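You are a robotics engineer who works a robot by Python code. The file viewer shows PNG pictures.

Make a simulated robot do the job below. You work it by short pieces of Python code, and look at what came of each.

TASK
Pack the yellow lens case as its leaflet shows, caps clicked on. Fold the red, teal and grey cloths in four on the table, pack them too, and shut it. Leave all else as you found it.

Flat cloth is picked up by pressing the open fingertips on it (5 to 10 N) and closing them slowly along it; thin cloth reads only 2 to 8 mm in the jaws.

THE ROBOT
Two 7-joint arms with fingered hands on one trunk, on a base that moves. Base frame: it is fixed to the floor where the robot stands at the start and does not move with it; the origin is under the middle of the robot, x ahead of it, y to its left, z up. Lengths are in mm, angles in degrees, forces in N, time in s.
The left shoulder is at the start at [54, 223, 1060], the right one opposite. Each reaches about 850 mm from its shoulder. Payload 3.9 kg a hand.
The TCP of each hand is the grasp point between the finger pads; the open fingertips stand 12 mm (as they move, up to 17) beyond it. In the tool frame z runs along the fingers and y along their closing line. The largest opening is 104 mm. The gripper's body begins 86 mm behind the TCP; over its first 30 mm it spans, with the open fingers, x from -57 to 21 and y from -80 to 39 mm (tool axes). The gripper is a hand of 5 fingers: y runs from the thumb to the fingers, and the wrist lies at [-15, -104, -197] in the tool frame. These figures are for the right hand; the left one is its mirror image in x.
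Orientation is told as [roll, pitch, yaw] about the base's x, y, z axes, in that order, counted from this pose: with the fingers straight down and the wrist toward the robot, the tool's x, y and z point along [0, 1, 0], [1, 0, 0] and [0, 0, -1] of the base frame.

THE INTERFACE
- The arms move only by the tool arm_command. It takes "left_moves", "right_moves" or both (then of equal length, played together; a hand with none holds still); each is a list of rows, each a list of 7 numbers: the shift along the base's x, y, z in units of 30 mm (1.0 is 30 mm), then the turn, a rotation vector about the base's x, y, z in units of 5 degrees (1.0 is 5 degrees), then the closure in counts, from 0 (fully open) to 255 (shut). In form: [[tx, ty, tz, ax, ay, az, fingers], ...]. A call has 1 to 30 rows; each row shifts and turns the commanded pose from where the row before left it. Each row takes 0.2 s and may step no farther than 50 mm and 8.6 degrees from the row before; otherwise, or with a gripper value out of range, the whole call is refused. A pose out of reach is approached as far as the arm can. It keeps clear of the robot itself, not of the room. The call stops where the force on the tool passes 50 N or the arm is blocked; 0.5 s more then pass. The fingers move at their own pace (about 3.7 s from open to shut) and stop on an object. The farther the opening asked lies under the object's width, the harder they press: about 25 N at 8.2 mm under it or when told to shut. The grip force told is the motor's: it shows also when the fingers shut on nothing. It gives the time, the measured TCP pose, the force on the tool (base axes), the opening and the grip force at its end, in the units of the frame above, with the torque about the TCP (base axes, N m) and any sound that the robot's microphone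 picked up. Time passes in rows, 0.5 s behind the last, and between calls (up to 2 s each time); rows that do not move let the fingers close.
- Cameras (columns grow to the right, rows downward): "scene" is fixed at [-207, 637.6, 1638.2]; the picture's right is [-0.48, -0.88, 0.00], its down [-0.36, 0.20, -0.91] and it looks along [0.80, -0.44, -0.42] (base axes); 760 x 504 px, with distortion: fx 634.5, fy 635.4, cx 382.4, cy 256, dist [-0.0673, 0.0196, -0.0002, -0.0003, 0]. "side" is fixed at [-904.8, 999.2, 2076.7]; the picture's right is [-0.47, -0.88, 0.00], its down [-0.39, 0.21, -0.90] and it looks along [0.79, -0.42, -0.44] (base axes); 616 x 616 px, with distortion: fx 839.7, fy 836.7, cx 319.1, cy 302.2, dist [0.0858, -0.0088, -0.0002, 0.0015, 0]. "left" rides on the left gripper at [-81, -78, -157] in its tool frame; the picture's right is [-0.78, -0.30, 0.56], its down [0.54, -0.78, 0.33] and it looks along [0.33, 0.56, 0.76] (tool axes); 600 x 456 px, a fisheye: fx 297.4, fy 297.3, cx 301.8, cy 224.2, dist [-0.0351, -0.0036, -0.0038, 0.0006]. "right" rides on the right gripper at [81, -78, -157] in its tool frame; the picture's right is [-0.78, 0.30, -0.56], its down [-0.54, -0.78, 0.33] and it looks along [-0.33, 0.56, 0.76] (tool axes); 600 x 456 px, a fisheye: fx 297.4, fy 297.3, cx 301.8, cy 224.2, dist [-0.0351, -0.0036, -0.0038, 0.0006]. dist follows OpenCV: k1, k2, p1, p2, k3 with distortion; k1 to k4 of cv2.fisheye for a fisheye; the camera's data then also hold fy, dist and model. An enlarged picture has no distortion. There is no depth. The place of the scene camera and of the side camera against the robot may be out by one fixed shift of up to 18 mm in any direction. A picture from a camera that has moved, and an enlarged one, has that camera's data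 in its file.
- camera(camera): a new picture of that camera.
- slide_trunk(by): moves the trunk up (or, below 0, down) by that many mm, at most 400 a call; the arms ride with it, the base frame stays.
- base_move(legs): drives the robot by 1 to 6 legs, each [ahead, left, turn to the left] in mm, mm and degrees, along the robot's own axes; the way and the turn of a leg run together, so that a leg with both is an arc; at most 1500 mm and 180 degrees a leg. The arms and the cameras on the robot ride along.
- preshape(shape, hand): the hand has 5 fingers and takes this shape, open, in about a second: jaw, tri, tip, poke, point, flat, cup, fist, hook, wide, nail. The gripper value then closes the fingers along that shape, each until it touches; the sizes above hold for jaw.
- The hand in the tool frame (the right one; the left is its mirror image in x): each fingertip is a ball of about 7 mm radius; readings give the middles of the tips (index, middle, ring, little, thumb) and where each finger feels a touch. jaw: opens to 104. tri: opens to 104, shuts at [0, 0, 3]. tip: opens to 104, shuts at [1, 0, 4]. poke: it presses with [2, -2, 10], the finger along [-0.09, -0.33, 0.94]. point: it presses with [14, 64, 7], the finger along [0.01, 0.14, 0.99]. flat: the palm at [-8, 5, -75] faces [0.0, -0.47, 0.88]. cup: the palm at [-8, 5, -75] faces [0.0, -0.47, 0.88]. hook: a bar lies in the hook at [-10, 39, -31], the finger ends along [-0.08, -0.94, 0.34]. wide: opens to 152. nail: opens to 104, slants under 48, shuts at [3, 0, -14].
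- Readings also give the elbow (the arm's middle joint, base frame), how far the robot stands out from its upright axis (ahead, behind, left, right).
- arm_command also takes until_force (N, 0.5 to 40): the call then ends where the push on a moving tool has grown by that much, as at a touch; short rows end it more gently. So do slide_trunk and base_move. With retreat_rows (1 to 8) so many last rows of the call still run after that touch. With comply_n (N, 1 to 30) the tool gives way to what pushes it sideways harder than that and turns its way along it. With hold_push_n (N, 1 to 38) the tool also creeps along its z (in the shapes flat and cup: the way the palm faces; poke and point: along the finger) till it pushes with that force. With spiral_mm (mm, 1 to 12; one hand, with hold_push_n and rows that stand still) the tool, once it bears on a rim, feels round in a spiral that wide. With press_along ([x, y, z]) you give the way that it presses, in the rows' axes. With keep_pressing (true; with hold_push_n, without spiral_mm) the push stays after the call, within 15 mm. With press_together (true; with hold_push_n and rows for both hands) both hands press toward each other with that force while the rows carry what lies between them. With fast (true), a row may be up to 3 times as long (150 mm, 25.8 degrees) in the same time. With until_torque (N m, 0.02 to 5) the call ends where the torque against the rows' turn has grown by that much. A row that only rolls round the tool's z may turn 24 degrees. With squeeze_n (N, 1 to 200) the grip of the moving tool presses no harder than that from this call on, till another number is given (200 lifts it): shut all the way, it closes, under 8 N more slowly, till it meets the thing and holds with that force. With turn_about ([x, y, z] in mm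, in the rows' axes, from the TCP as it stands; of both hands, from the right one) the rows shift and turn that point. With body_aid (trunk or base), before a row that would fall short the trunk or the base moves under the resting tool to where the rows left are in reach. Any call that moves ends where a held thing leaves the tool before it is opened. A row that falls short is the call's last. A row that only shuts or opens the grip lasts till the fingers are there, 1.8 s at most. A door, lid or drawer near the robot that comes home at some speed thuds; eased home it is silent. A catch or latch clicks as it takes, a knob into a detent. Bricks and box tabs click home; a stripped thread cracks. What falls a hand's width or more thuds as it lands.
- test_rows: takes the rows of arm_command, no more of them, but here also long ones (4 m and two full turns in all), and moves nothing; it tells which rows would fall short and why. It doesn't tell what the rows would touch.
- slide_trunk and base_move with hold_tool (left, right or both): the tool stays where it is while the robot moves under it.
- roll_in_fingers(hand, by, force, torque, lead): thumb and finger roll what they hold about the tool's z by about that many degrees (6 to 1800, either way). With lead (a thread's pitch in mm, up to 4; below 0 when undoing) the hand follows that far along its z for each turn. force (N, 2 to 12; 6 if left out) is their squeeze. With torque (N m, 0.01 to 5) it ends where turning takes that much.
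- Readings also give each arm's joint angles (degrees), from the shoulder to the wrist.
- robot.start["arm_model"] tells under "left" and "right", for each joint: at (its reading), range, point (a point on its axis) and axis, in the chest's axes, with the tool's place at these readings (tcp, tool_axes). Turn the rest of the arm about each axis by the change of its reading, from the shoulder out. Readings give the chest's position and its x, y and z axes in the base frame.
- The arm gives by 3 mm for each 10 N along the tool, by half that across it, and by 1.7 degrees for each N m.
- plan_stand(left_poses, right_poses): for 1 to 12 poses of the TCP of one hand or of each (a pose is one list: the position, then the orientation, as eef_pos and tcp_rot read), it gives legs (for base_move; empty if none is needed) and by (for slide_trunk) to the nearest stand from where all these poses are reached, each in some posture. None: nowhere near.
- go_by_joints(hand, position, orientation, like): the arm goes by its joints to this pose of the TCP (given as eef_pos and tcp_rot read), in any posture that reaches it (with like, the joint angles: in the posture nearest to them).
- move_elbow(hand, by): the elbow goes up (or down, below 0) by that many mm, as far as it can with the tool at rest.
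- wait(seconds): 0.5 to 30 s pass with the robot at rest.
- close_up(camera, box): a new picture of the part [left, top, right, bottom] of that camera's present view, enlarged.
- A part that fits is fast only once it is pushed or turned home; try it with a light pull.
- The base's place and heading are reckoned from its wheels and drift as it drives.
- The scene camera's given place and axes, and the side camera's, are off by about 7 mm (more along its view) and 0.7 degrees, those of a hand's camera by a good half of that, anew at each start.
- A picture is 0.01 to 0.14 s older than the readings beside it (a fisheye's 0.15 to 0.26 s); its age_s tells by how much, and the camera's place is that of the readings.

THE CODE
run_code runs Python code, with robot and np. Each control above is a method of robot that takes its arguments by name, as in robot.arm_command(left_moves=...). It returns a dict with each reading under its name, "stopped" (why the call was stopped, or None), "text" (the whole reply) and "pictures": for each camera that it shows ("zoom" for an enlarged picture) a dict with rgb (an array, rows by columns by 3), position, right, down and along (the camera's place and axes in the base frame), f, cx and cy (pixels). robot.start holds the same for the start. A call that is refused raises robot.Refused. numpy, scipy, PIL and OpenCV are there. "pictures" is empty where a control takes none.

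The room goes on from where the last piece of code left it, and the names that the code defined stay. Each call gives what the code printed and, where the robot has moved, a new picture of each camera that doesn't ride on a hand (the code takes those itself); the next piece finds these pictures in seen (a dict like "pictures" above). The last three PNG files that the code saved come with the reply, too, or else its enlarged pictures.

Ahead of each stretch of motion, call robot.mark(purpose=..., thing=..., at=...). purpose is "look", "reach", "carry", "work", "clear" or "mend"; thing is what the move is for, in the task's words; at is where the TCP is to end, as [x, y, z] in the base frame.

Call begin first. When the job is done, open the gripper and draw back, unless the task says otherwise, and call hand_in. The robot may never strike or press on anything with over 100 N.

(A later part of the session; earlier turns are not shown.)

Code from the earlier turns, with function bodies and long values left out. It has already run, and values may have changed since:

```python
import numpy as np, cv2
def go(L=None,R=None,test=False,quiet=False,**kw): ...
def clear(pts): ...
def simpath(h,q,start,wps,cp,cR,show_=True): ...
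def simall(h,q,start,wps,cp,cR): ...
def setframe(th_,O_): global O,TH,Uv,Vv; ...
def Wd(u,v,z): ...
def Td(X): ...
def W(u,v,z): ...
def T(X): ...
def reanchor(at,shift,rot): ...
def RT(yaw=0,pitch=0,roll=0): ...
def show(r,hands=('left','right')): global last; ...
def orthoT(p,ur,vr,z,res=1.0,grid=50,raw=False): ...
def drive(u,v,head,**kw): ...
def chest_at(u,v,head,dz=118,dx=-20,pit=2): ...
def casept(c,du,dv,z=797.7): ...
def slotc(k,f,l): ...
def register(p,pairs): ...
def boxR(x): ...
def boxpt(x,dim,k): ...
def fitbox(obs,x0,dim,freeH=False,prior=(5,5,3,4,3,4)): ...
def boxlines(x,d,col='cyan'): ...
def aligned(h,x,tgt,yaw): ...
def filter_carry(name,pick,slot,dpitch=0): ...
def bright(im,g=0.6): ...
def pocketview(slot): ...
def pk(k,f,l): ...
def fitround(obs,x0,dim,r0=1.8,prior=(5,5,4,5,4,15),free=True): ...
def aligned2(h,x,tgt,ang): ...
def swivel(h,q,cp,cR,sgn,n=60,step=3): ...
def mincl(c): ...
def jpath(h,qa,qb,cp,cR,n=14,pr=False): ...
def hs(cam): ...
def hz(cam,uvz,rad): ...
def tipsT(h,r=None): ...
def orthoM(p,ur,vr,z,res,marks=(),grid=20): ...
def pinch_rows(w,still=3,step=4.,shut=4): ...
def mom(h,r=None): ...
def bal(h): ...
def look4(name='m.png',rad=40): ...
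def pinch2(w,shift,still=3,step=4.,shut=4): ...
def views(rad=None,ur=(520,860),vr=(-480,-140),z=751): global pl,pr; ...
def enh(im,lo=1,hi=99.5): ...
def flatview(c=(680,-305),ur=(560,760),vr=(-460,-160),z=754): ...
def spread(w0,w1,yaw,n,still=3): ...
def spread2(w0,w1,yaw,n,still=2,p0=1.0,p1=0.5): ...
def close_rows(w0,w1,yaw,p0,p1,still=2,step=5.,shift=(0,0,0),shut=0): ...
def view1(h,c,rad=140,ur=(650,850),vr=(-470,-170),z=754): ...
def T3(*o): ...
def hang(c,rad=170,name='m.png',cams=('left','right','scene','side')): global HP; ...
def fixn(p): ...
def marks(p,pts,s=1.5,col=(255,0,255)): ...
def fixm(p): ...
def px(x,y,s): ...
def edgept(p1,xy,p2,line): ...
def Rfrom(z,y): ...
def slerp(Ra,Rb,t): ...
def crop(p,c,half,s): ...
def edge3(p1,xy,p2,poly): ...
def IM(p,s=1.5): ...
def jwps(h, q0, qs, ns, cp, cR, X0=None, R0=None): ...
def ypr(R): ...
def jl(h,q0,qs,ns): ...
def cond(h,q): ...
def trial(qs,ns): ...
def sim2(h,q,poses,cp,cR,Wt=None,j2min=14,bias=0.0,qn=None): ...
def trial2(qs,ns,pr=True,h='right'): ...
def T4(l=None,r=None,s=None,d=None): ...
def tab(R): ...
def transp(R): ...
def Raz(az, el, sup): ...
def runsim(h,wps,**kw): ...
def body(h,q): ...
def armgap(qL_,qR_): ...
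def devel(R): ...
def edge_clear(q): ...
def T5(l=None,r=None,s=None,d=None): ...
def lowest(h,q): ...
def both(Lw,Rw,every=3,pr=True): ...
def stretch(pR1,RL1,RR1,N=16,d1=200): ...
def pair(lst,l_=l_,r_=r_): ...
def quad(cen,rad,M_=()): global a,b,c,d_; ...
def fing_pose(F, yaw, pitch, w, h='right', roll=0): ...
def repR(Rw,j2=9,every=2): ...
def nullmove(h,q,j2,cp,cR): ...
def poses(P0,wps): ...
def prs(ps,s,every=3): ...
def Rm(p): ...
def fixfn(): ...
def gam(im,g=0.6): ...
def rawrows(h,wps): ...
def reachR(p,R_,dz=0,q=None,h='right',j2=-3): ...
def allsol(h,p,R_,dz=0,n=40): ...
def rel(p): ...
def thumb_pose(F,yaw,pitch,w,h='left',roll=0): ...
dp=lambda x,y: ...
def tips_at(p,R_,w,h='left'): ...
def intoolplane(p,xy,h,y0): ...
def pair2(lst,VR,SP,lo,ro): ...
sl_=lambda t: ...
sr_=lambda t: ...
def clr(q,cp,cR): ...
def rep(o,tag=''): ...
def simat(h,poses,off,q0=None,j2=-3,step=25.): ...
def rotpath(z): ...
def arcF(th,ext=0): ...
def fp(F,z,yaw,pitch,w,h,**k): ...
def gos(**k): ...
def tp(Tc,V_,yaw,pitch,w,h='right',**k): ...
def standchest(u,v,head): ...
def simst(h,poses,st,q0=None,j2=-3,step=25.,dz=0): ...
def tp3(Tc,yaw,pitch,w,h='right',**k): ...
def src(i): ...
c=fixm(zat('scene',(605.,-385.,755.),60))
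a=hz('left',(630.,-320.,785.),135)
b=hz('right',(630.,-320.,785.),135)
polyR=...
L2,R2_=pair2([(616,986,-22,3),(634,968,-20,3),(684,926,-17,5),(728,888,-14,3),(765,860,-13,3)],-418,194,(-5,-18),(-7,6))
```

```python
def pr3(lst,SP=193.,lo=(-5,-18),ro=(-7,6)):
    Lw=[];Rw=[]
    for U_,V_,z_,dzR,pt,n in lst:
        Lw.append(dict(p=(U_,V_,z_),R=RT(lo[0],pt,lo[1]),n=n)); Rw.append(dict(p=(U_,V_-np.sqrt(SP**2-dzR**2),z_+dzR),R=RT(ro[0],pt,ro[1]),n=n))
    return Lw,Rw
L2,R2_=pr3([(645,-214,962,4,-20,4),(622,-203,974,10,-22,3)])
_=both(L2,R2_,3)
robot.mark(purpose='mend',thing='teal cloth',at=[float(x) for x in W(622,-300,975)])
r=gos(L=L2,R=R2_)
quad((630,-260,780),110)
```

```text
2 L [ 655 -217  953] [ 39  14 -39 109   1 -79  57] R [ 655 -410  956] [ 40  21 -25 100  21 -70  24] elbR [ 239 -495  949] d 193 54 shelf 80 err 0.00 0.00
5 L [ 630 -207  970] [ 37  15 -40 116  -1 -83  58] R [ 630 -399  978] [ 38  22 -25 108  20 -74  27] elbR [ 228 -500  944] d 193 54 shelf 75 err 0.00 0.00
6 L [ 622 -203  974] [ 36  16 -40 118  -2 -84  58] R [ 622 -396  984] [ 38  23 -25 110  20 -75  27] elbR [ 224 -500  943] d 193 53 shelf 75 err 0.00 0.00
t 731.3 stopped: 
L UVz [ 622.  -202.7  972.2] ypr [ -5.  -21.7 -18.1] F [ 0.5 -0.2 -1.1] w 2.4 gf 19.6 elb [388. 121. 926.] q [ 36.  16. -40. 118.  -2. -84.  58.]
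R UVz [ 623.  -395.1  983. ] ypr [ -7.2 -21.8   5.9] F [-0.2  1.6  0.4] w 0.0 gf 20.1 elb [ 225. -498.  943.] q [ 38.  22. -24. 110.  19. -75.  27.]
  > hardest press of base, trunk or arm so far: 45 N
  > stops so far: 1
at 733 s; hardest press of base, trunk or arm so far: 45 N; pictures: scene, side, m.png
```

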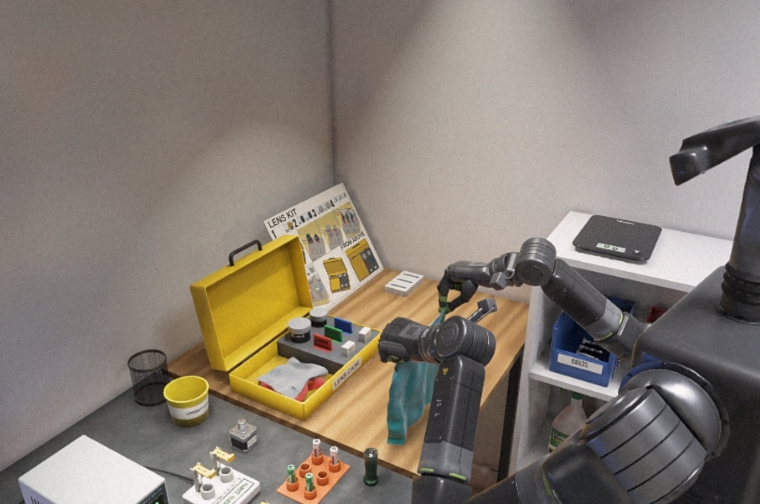

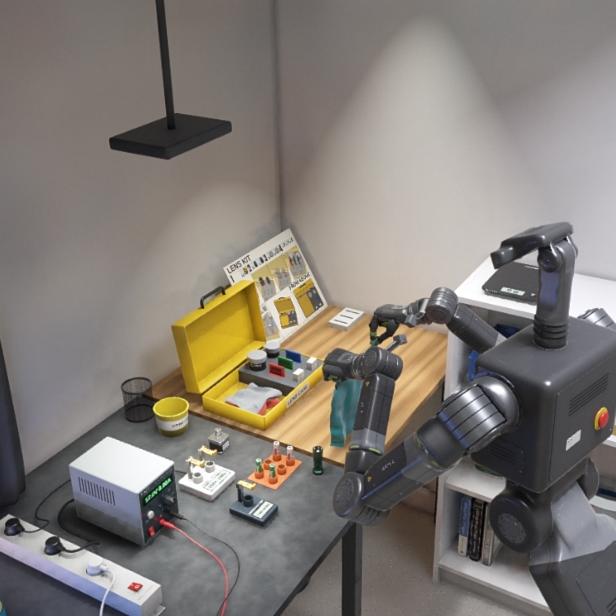

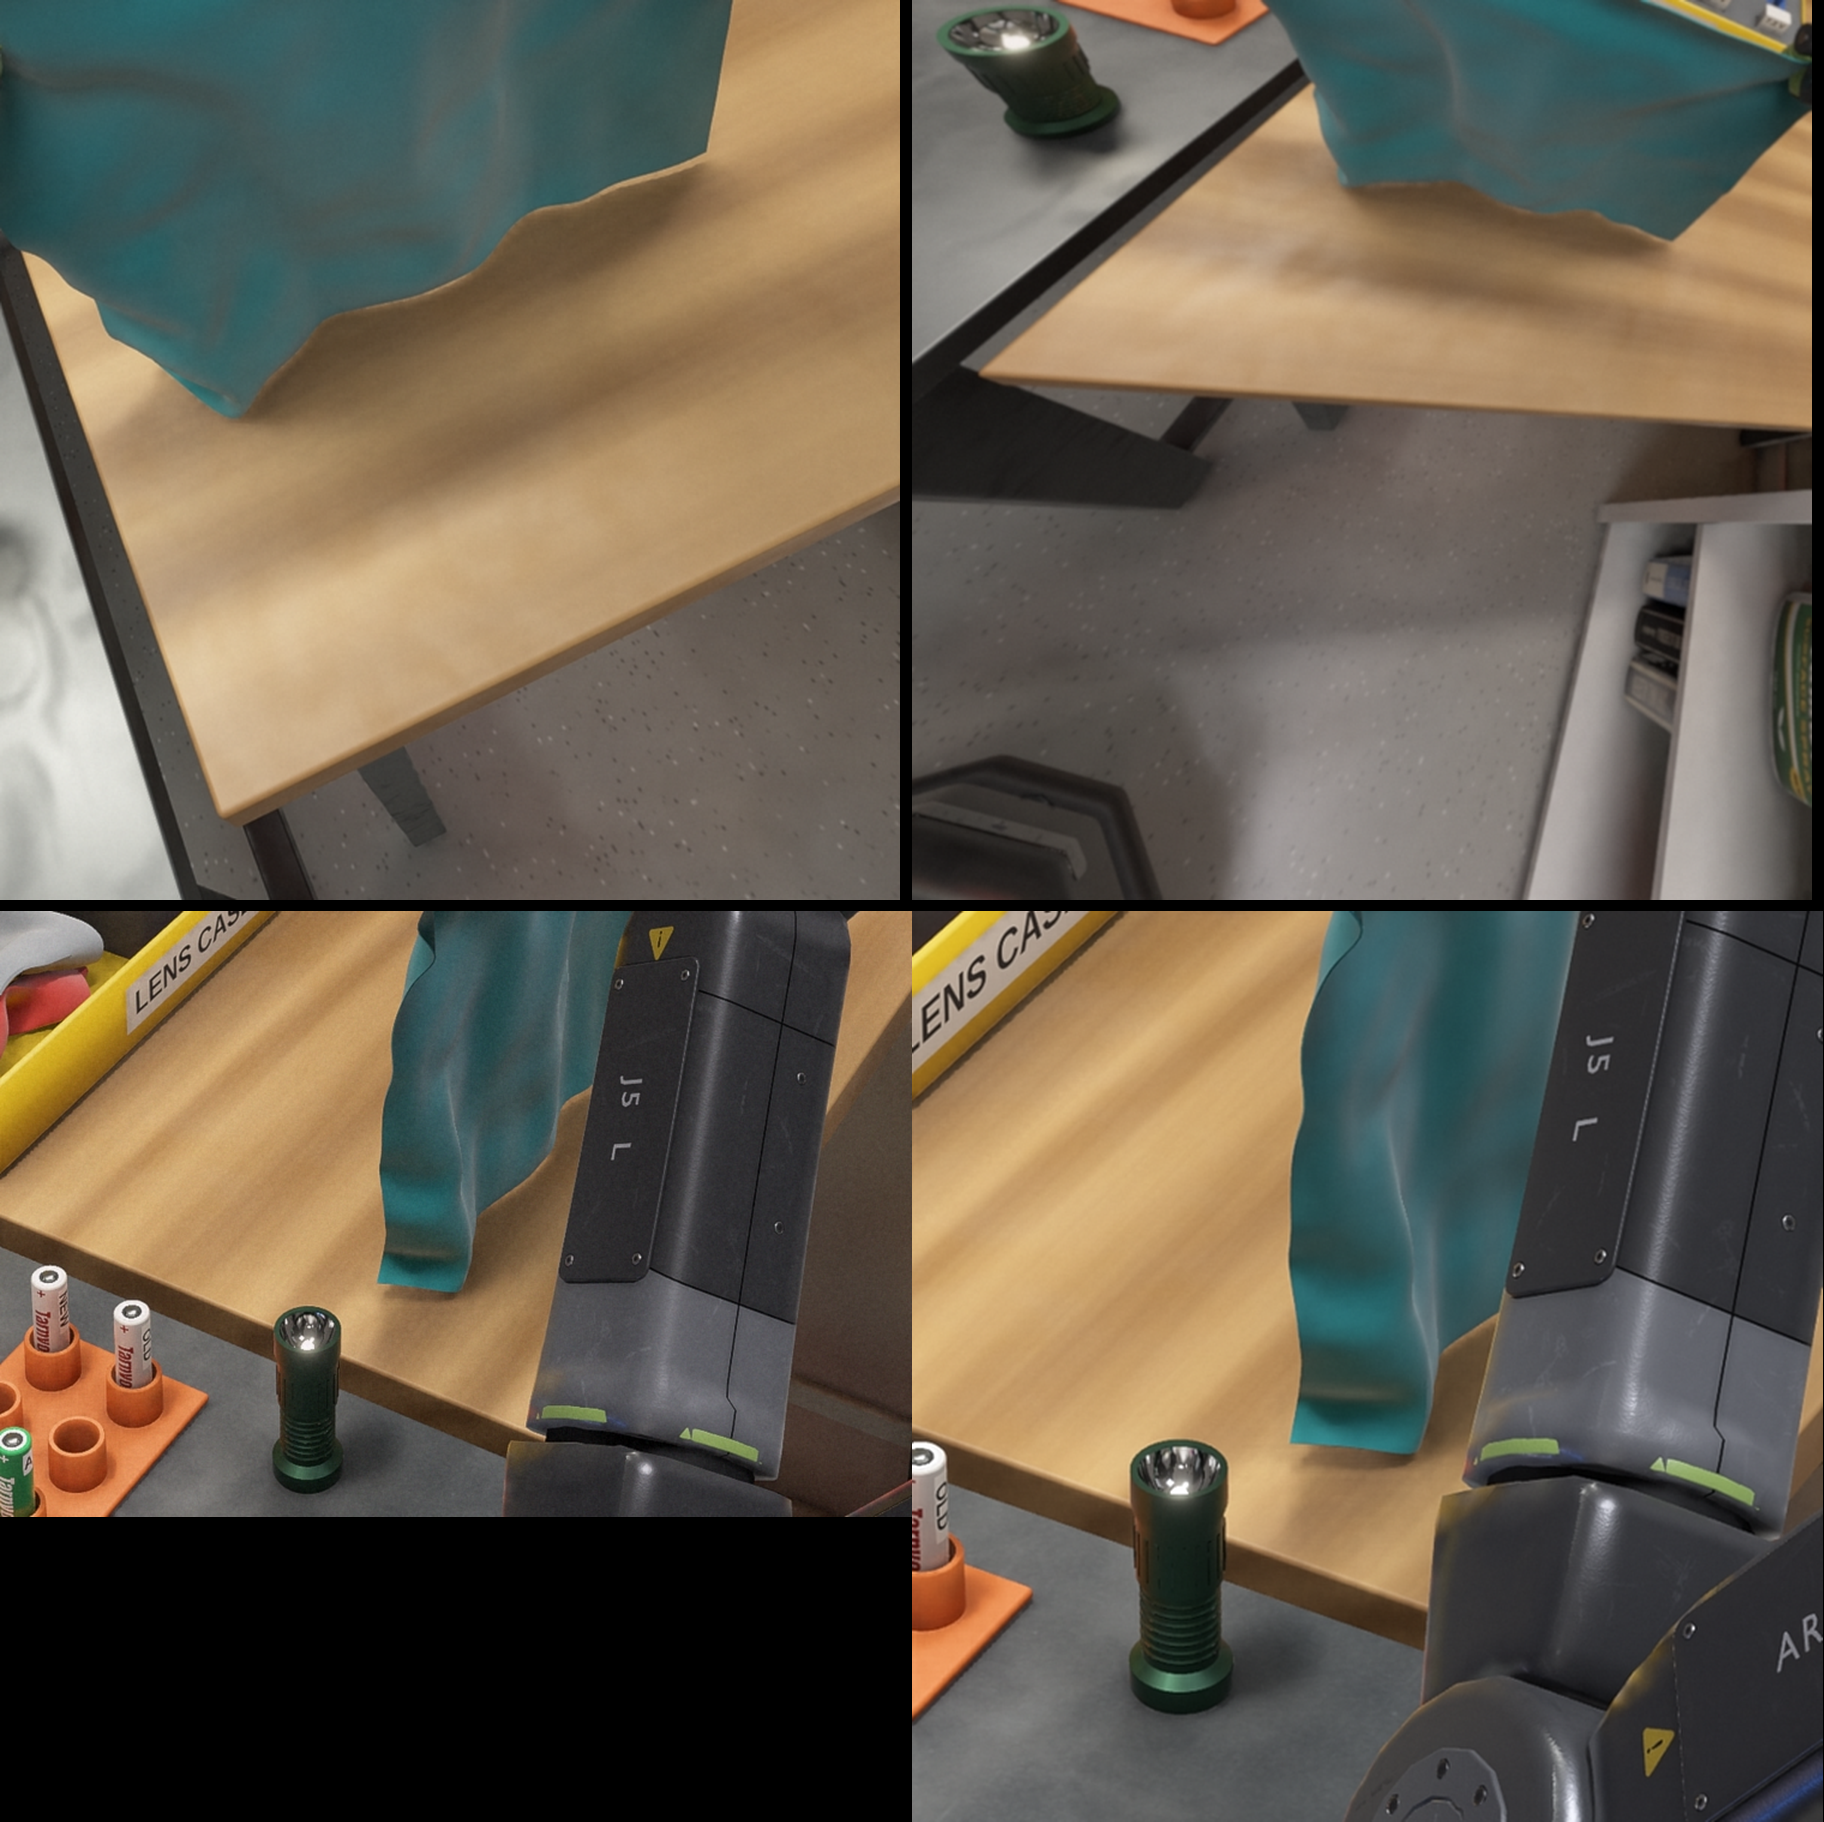

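```python
L2,R2_=pr3([(621,-208,965,10,-22,2),(629,-235,959,10,-21,4),(650,-256,948,8,-20,4)])
_=both(L2,R2_,3)
robot.mark(purpose='work',thing='teal cloth',at=[float(x) for x in W(650,-352,950)])
r=gos(L=L2,R=R2_)
quad((630,-290,770),120)
```

```text
2 L [ 623 -215  964] [ 36  14 -42 116  -3 -83  59] R [ 623 -407  974] [ 37  24 -24 109  21 -72  26] elbR [ 217 -504  941] d 193 53 shelf 71 err 0.00 0.00
5 L [ 629 -235  959] [ 38  12 -43 111  -4 -82  60] R [ 629 -428  969] [ 37  25 -22 106  24 -71  24] elbR [ 216 -512  946] d 193 53 shelf 63 err 0.00 0.00
8 L [ 645 -251  951] [ 40  10 -43 106  -4 -79  60] R [ 645 -444  959] [ 39  25 -22 101  26 -68  21] elbR [ 221 -514  951] d 193 54 shelf 61 err 0.00 0.00
9 L [ 650 -256  948] [ 40   9 -43 104  -4 -78  60] R [ 650 -449  956] [ 39  25 -22  99  26 -67  21] elbR [ 224 -515  953] d 193 54 shelf 60 err 0.00 0.00
t 735.5 stopped: 
L UVz [ 649.7 -256.5  945.9] ypr [ -5.  -19.8 -18.1] F [ 0.   0.4 -0.6] w 2.4 gf 20.5 elb [407.  88. 943.] q [ 42.  11. -46. 104.  -2. -79.  64.]
R UVz [ 650.1 -448.3  955.2] ypr [ -7.3 -20.    6.3] F [-0.   1.7  0.7] w 0.0 gf 20.5 elb [ 223. -514.  953.] q [ 39.  25. -22.  99.  26. -67.  21.]
  > hardest press of base, trunk or arm so far: 45 N
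  > stops so far: 1
at 735 s; hardest press of base, trunk or arm so far: 45 N; pictures: scene, side, m.png
```

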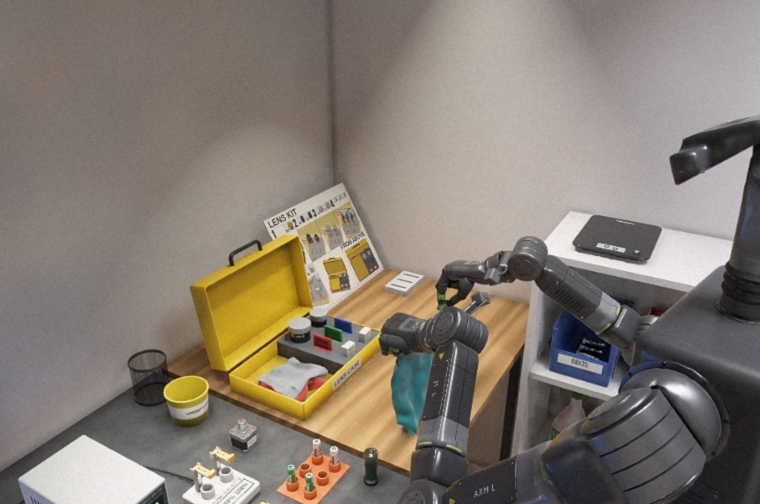

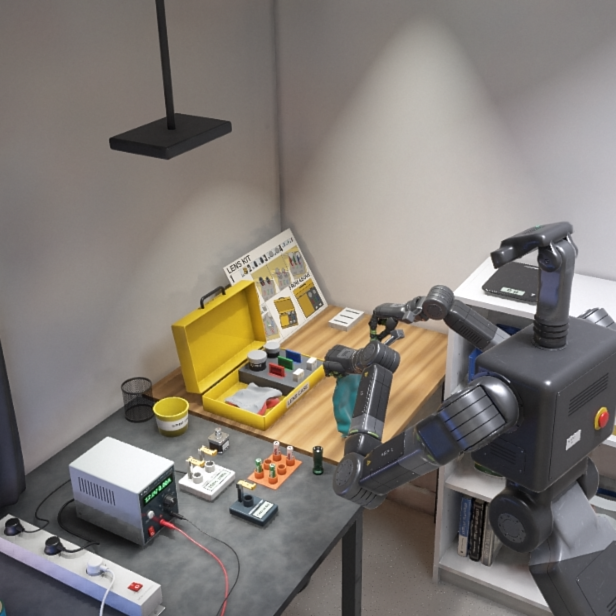

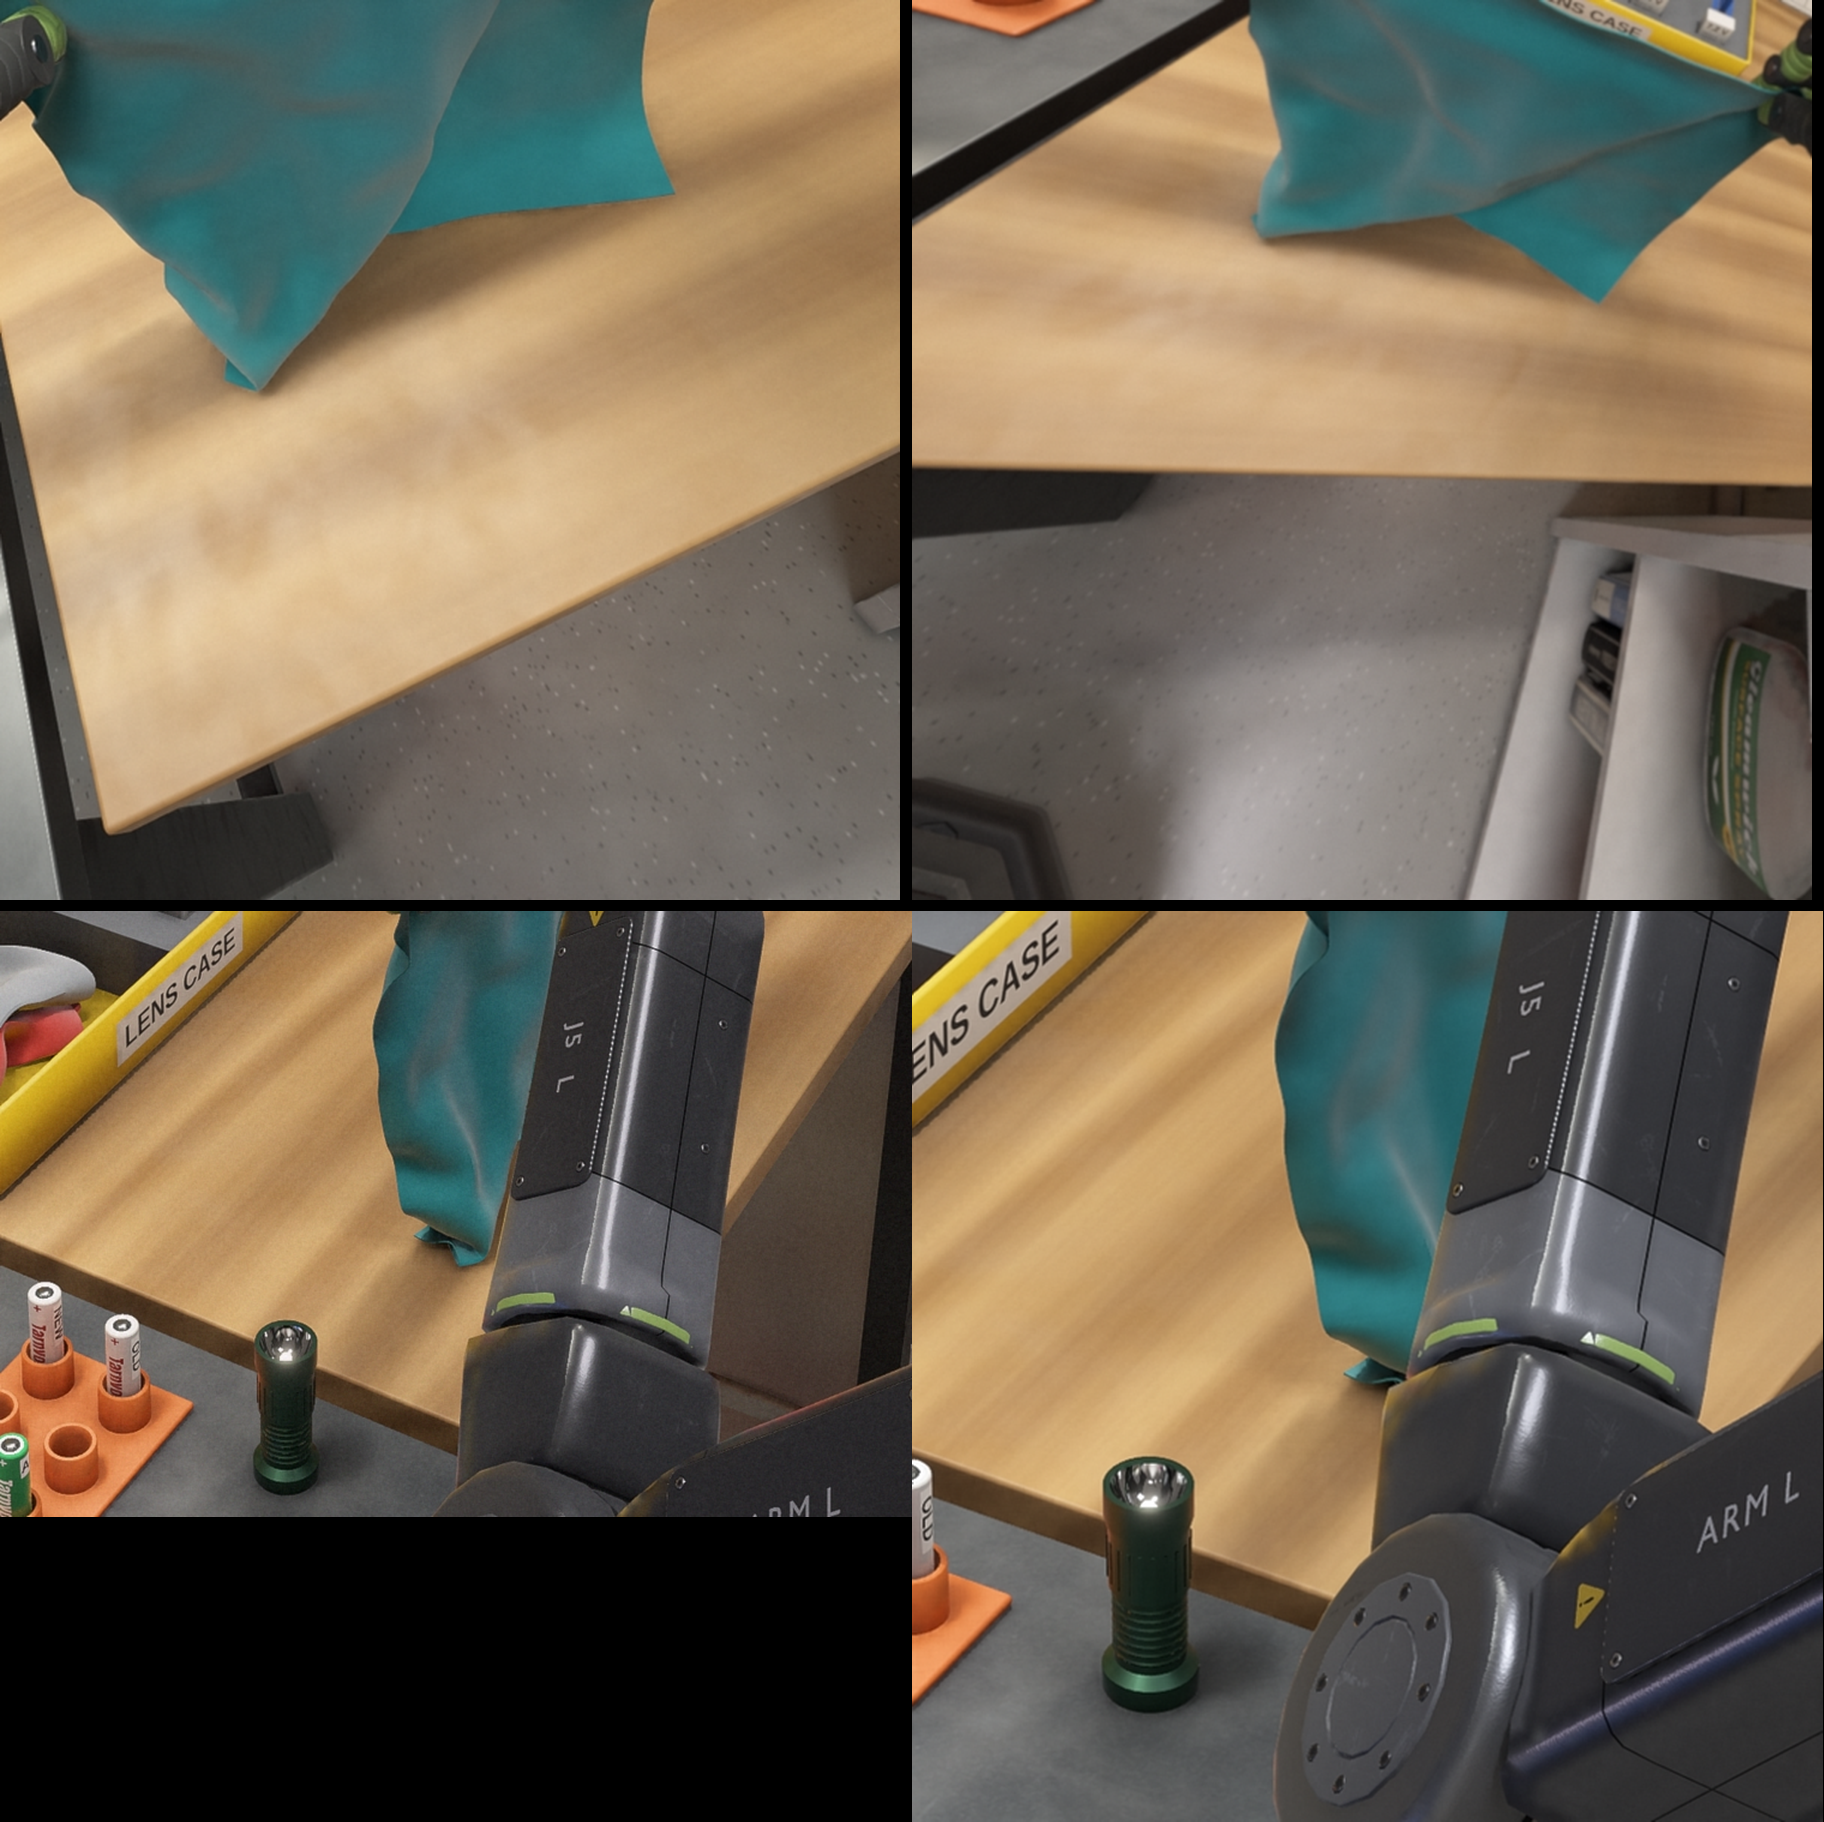

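```python
quad((635,-238,765),50)
```

```text
at 735 s; hardest press of base, trunk or arm so far: 45 N; pictures: m.png
```

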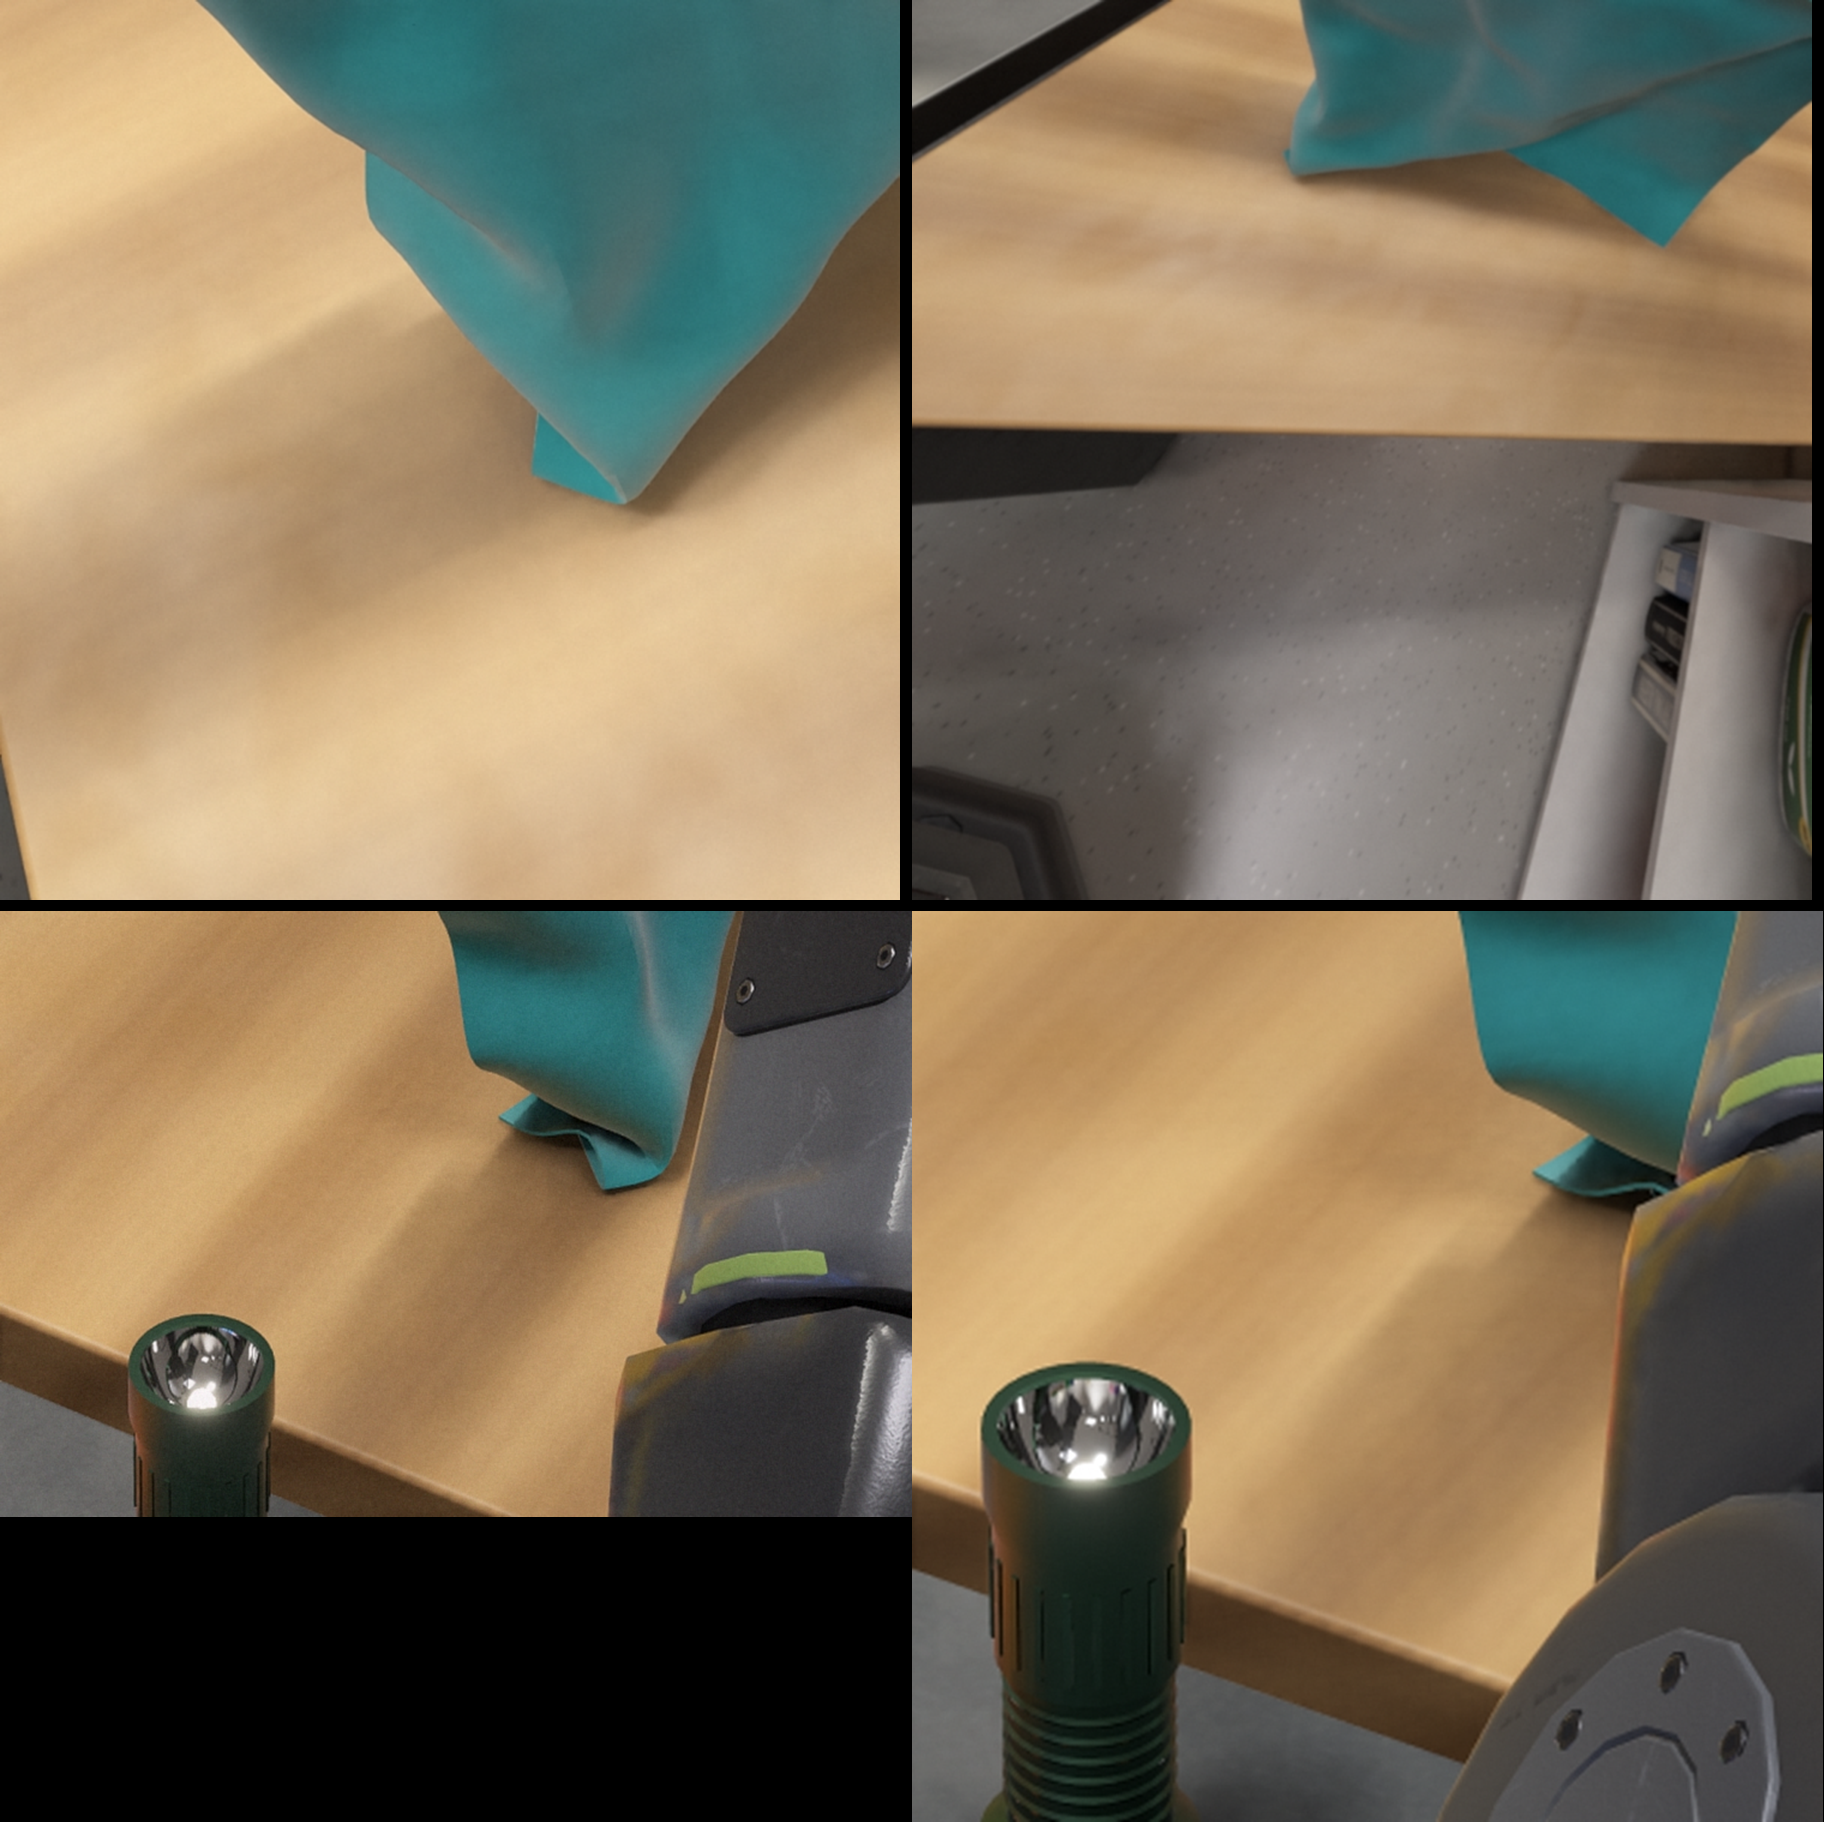

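```python
for lo,ro,pt0 in [((-12,-12),(-10,4),-42),((-18,-14),(-12,2),-38)]:
    L2,R2_=pr3([(610,-232,978,8,-26,4),(545,-226,978,8,pt0+4,4),(497,-224,960,6,pt0,3),(495,-224,890,4,pt0,4),(560,-224,868,4,pt0+6,4),(660,-224,862,2,-24,6),(772,-224,860,0,-13,7)],lo=lo,ro=ro)
    _=both(L2,R2_,3); print()
t=go(L=L2[:6],R=R2_[:6],test=True)
print(robot.start['arm_model']['left']['range'])
```

```text
2 L [ 620 -238  970] [ 42  15 -48 114  -3 -82  60] R [ 620 -431  978] [ 35  25 -22 111  18 -71  27] elbR [ 206 -511  939] d 193 46 shelf 64 err 0.00 0.00
5 L [ 578 -229  978] [ 37  17 -54 123 -14 -84  62] R [ 578 -422  986] [ 25  28 -20 123  10 -67  31] elbR [ 158 -512  918] d 193 44 shelf 63 err 0.00 0.00
8 L [ 529 -225  972] [ 31  18 -62 130 -30 -84  65] R [ 529 -418  979] [ 11  30 -17 133   2 -58  34] elbR [  86 -508  901] d 193 45 shelf 67 err 0.00 0.00
11 L [ 497 -224  942] [ 25  20 -68 130 -42 -82  70] R [ 497 -417  948] [ -2  30 -14 135  -5 -47  36] elbR [  25 -493  894] d 193 45 shelf 82 err 0.00 0.00
14 L [ 495 -224  890] [ 22  22 -71 123 -48 -76  79] R [ 495 -417  894] [ -8  27 -14 128 -11 -36  37] elbR [  -1 -470  888] d 193 45 shelf 105 err 0.00 0.00
17 L [ 544 -224  874] [ 26  23 -66 118 -36 -71  79] R [ 544 -417  878] [  3  26 -19 119  -6 -41  35] elbR [  57 -477  883] d 193 45 shelf 98 err 0.00 0.00
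20 L [ 593 -224  866] [ 32  23 -62 111 -23 -67  77] R [ 593 -417  869] [ 15  24 -23 110   0 -47  33] elbR [ 118 -481  890] d 193 44 shelf 94 err 0.00 0.00
23 L [ 643 -224  863] [ 38  23 -59 103 -10 -64  72] R [ 643 -417  865] [ 26  21 -27  98   6 -52  30] elbR [ 179 -479  906] d 193 44 shelf 96 err 0.00 0.00
26 L [ 692 -224  861] [ 45  22 -57  93   2 -60  67] R [ 692 -417  863] [ 37  17 -29  85  11 -53  27] elbR [ 234 -469  930] d 193 43 shelf 106 err 0.00 0.00
29 L [ 740 -224  861] [ 52  19 -56  80  13 -56  61] R [ 740 -417  861] [ 47  11 -30  67  15 -52  23] elbR [ 286 -452  965] d 193 43 shelf 123 err 0.00 0.00
31 L [ 772 -224  860] [ 56  16 -56  69  20 -53  55] R [ 772 -417  860] [ 55   7 -31  52  18 -50  19] elbR [ 322 -435  999] d 193 42 shelf 140 err 0.00 0.00

2 L [ 620 -238  970] [ 41  18 -47 114   2 -77  58] R [ 620 -431  978] [ 35  24 -23 111  14 -73  28] elbR [ 210 -507  938] d 193 55 shelf 68 err 0.00 0.00
5 L [ 578 -229  978] [ 37  21 -50 124  -4 -77  58] R [ 578 -422  986] [ 27  27 -23 123   7 -73  32] elbR [ 171 -508  920] d 193 58 shelf 67 err 0.00 0.00
8 L [ 529 -225  972] [ 30  21 -55 132 -17 -77  61] R [ 529 -418  979] [ 15  30 -20 133   1 -67  36] elbR [ 109 -511  905] d 193 59 shelf 64 err 0.00 0.00
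11 L [ 497 -224  942] [ 23  23 -61 133 -30 -74  65] R [ 497 -417  948] [  3  32 -18 136  -7 -58  39] elbR [  47 -503  898] d 193 60 shelf 72 err 0.00 0.00
14 L [ 495 -224  890] [ 18  25 -63 126 -37 -66  72] R [ 495 -417  894] [ -4  29 -19 130 -14 -47  41] elbR [  17 -484  891] d 193 60 shelf 91 err 0.00 0.00
17 L [ 544 -224  874] [ 24  26 -59 120 -25 -62  72] R [ 544 -417  878] [  7  27 -23 120  -9 -51  39] elbR [  74 -486  888] d 193 59 shelf 89 err 0.00 0.00
20 L [ 593 -224  866] [ 30  26 -57 112 -14 -59  70] R [ 593 -417  869] [ 18  24 -26 110  -3 -54  36] elbR [ 130 -483  893] d 193 58 shelf 92 err 0.00 0.00
23 L [ 643 -224  863] [ 37  26 -56 103  -3 -55  66] R [ 643 -417  865] [ 27  20 -28  99   1 -55  33] elbR [ 185 -475  907] d 193 57 shelf 100 err 0.00 0.00
26 L [ 692 -224  861] [ 45  24 -56  92   9 -52  61] R [ 692 -417  863] [ 37  16 -30  85   6 -56  30] elbR [ 237 -464  930] d 193 56 shelf 111 err 0.00 0.00
29 L [ 740 -224  861] [ 52  22 -56  79  21 -49  54] R [ 740 -417  861] [ 47  10 -31  68  10 -54  26] elbR [ 289 -447  965] d 193 54 shelf 128 err 0.00 0.00
31 L [ 772 -224  860] [ 57  19 -57  68  30 -47  47] R [ 772 -417  860] [ 55   6 -32  53  13 -51  23] elbR [ 324 -430  998] d 193 54 shelf 145 err 0.00 0.00

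25 rows: every row is in reach
left fingertips at the last pose, as now bent (base frame): [[691.0, 138.0, 862.0], [690.0, 158.0, 858.0], [647.0, 180.0, 911.0], [643.0, 192.0, 912.0], [682.0, 148.0, 859.0]]
right fingertips at the last pose, as now bent (base frame): [[785.0, -7.0, 861.0], [791.0, -22.0, 861.0], [767.0, -52.0, 921.0], [768.0, -64.0, 925.0], [784.0, -16.0, 860.0]]
[[-66.0, 170.0], [-23.0, 147.0], [-147.0, 147.0], [2.0, 144.0], [-164.0, 164.0], [-115.0, 115.0], [-172.0, 172.0]]
at 735 s; hardest press of base, trunk or arm so far: 45 N; pictures: scene, side
```

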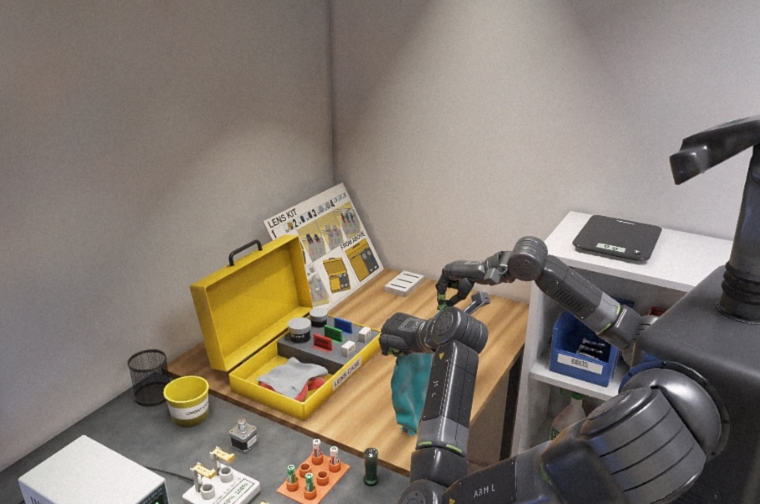

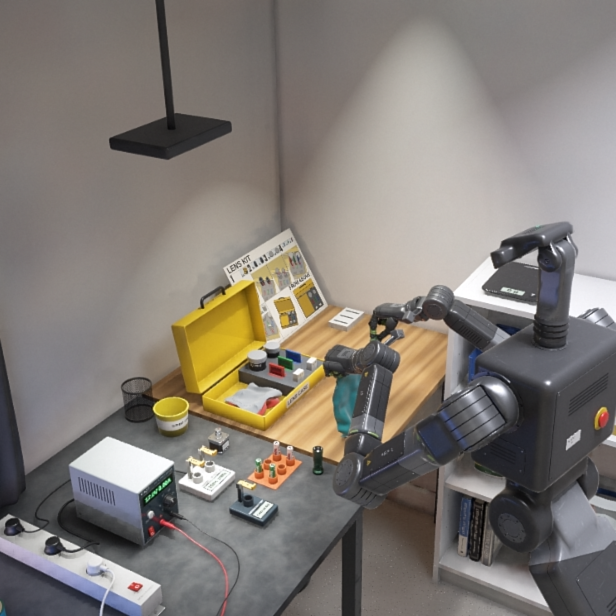

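```python
lo,ro,pt0=(-10,-16),(-10,3),-38
L2,R2_=pr3([(612,-234,978,8,-25,4),(545,-228,980,8,pt0+4,4),(494,-228,970,8,pt0,4),(490,-228,885,4,pt0,6)],lo=lo,ro=ro)
_=both(L2,R2_,3)
robot.mark(purpose='mend',thing='teal cloth',at=[float(x) for x in W(490,-324,885)])
r=gos(L=L2,R=R2_)
quad((520,-290,750),130)
```

```text
2 L [ 622 -239  970] [ 41  15 -47 114  -2 -81  62] R [ 621 -432  978] [ 36  25 -23 110  18 -72  27] elbR [ 210 -511  942] d 193 49 shelf 64 err 0.00 0.00
5 L [ 579 -231  979] [ 37  17 -51 123 -11 -83  63] R [ 579 -424  987] [ 28  28 -21 122  12 -71  30] elbR [ 169 -515  924] d 193 48 shelf 60 err 0.00 0.00
8 L [ 532 -228  978] [ 32  17 -58 130 -23 -85  65] R [ 532 -421  986] [ 16  31 -18 132   6 -66  33] elbR [ 111 -518  910] d 193 48 shelf 57 err 0.00 0.00
11 L [ 494 -228  970] [ 27  17 -64 133 -34 -86  67] R [ 494 -421  978] [  6  34 -14 139   2 -60  35] elbR [  57 -517  906] d 193 48 shelf 58 err 0.00 0.00
14 L [ 492 -228  928] [ 24  20 -67 129 -39 -80  73] R [ 492 -421  934] [ -1  32 -15 135  -3 -51  36] elbR [  27 -501  899] d 193 48 shelf 74 err 0.00 0.00
17 L [ 490 -228  885] [ 20  21 -69 124 -43 -75  79] R [ 490 -421  889] [ -6  30 -15 129  -8 -42  37] elbR [   4 -484  893] d 193 49 shelf 91 err 0.00 0.00
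t 740.3 stopped: 
L UVz [ 490.3 -228.1  882.7] ypr [-10.  -37.6 -15.8] F [ 0.5  0.2 -1.2] w 2.4 gf 19.7 elb [310. 166. 887.] q [ 20.  21. -69. 123. -43. -75.  79.]
R UVz [ 490.2 -420.4  889.3] ypr [-10.2 -38.    3. ] F [-0.2  1.7  0.5] w 0.0 gf 20.0 elb [   5. -481.  894.] q [ -6.  29. -15. 129.  -8. -42.  37.]
  > hardest press of base, trunk or arm so far: 45 N
  > stops so far: 1
at 741 s; hardest press of base, trunk or arm so far: 45 N; pictures: scene, side, m.png
```

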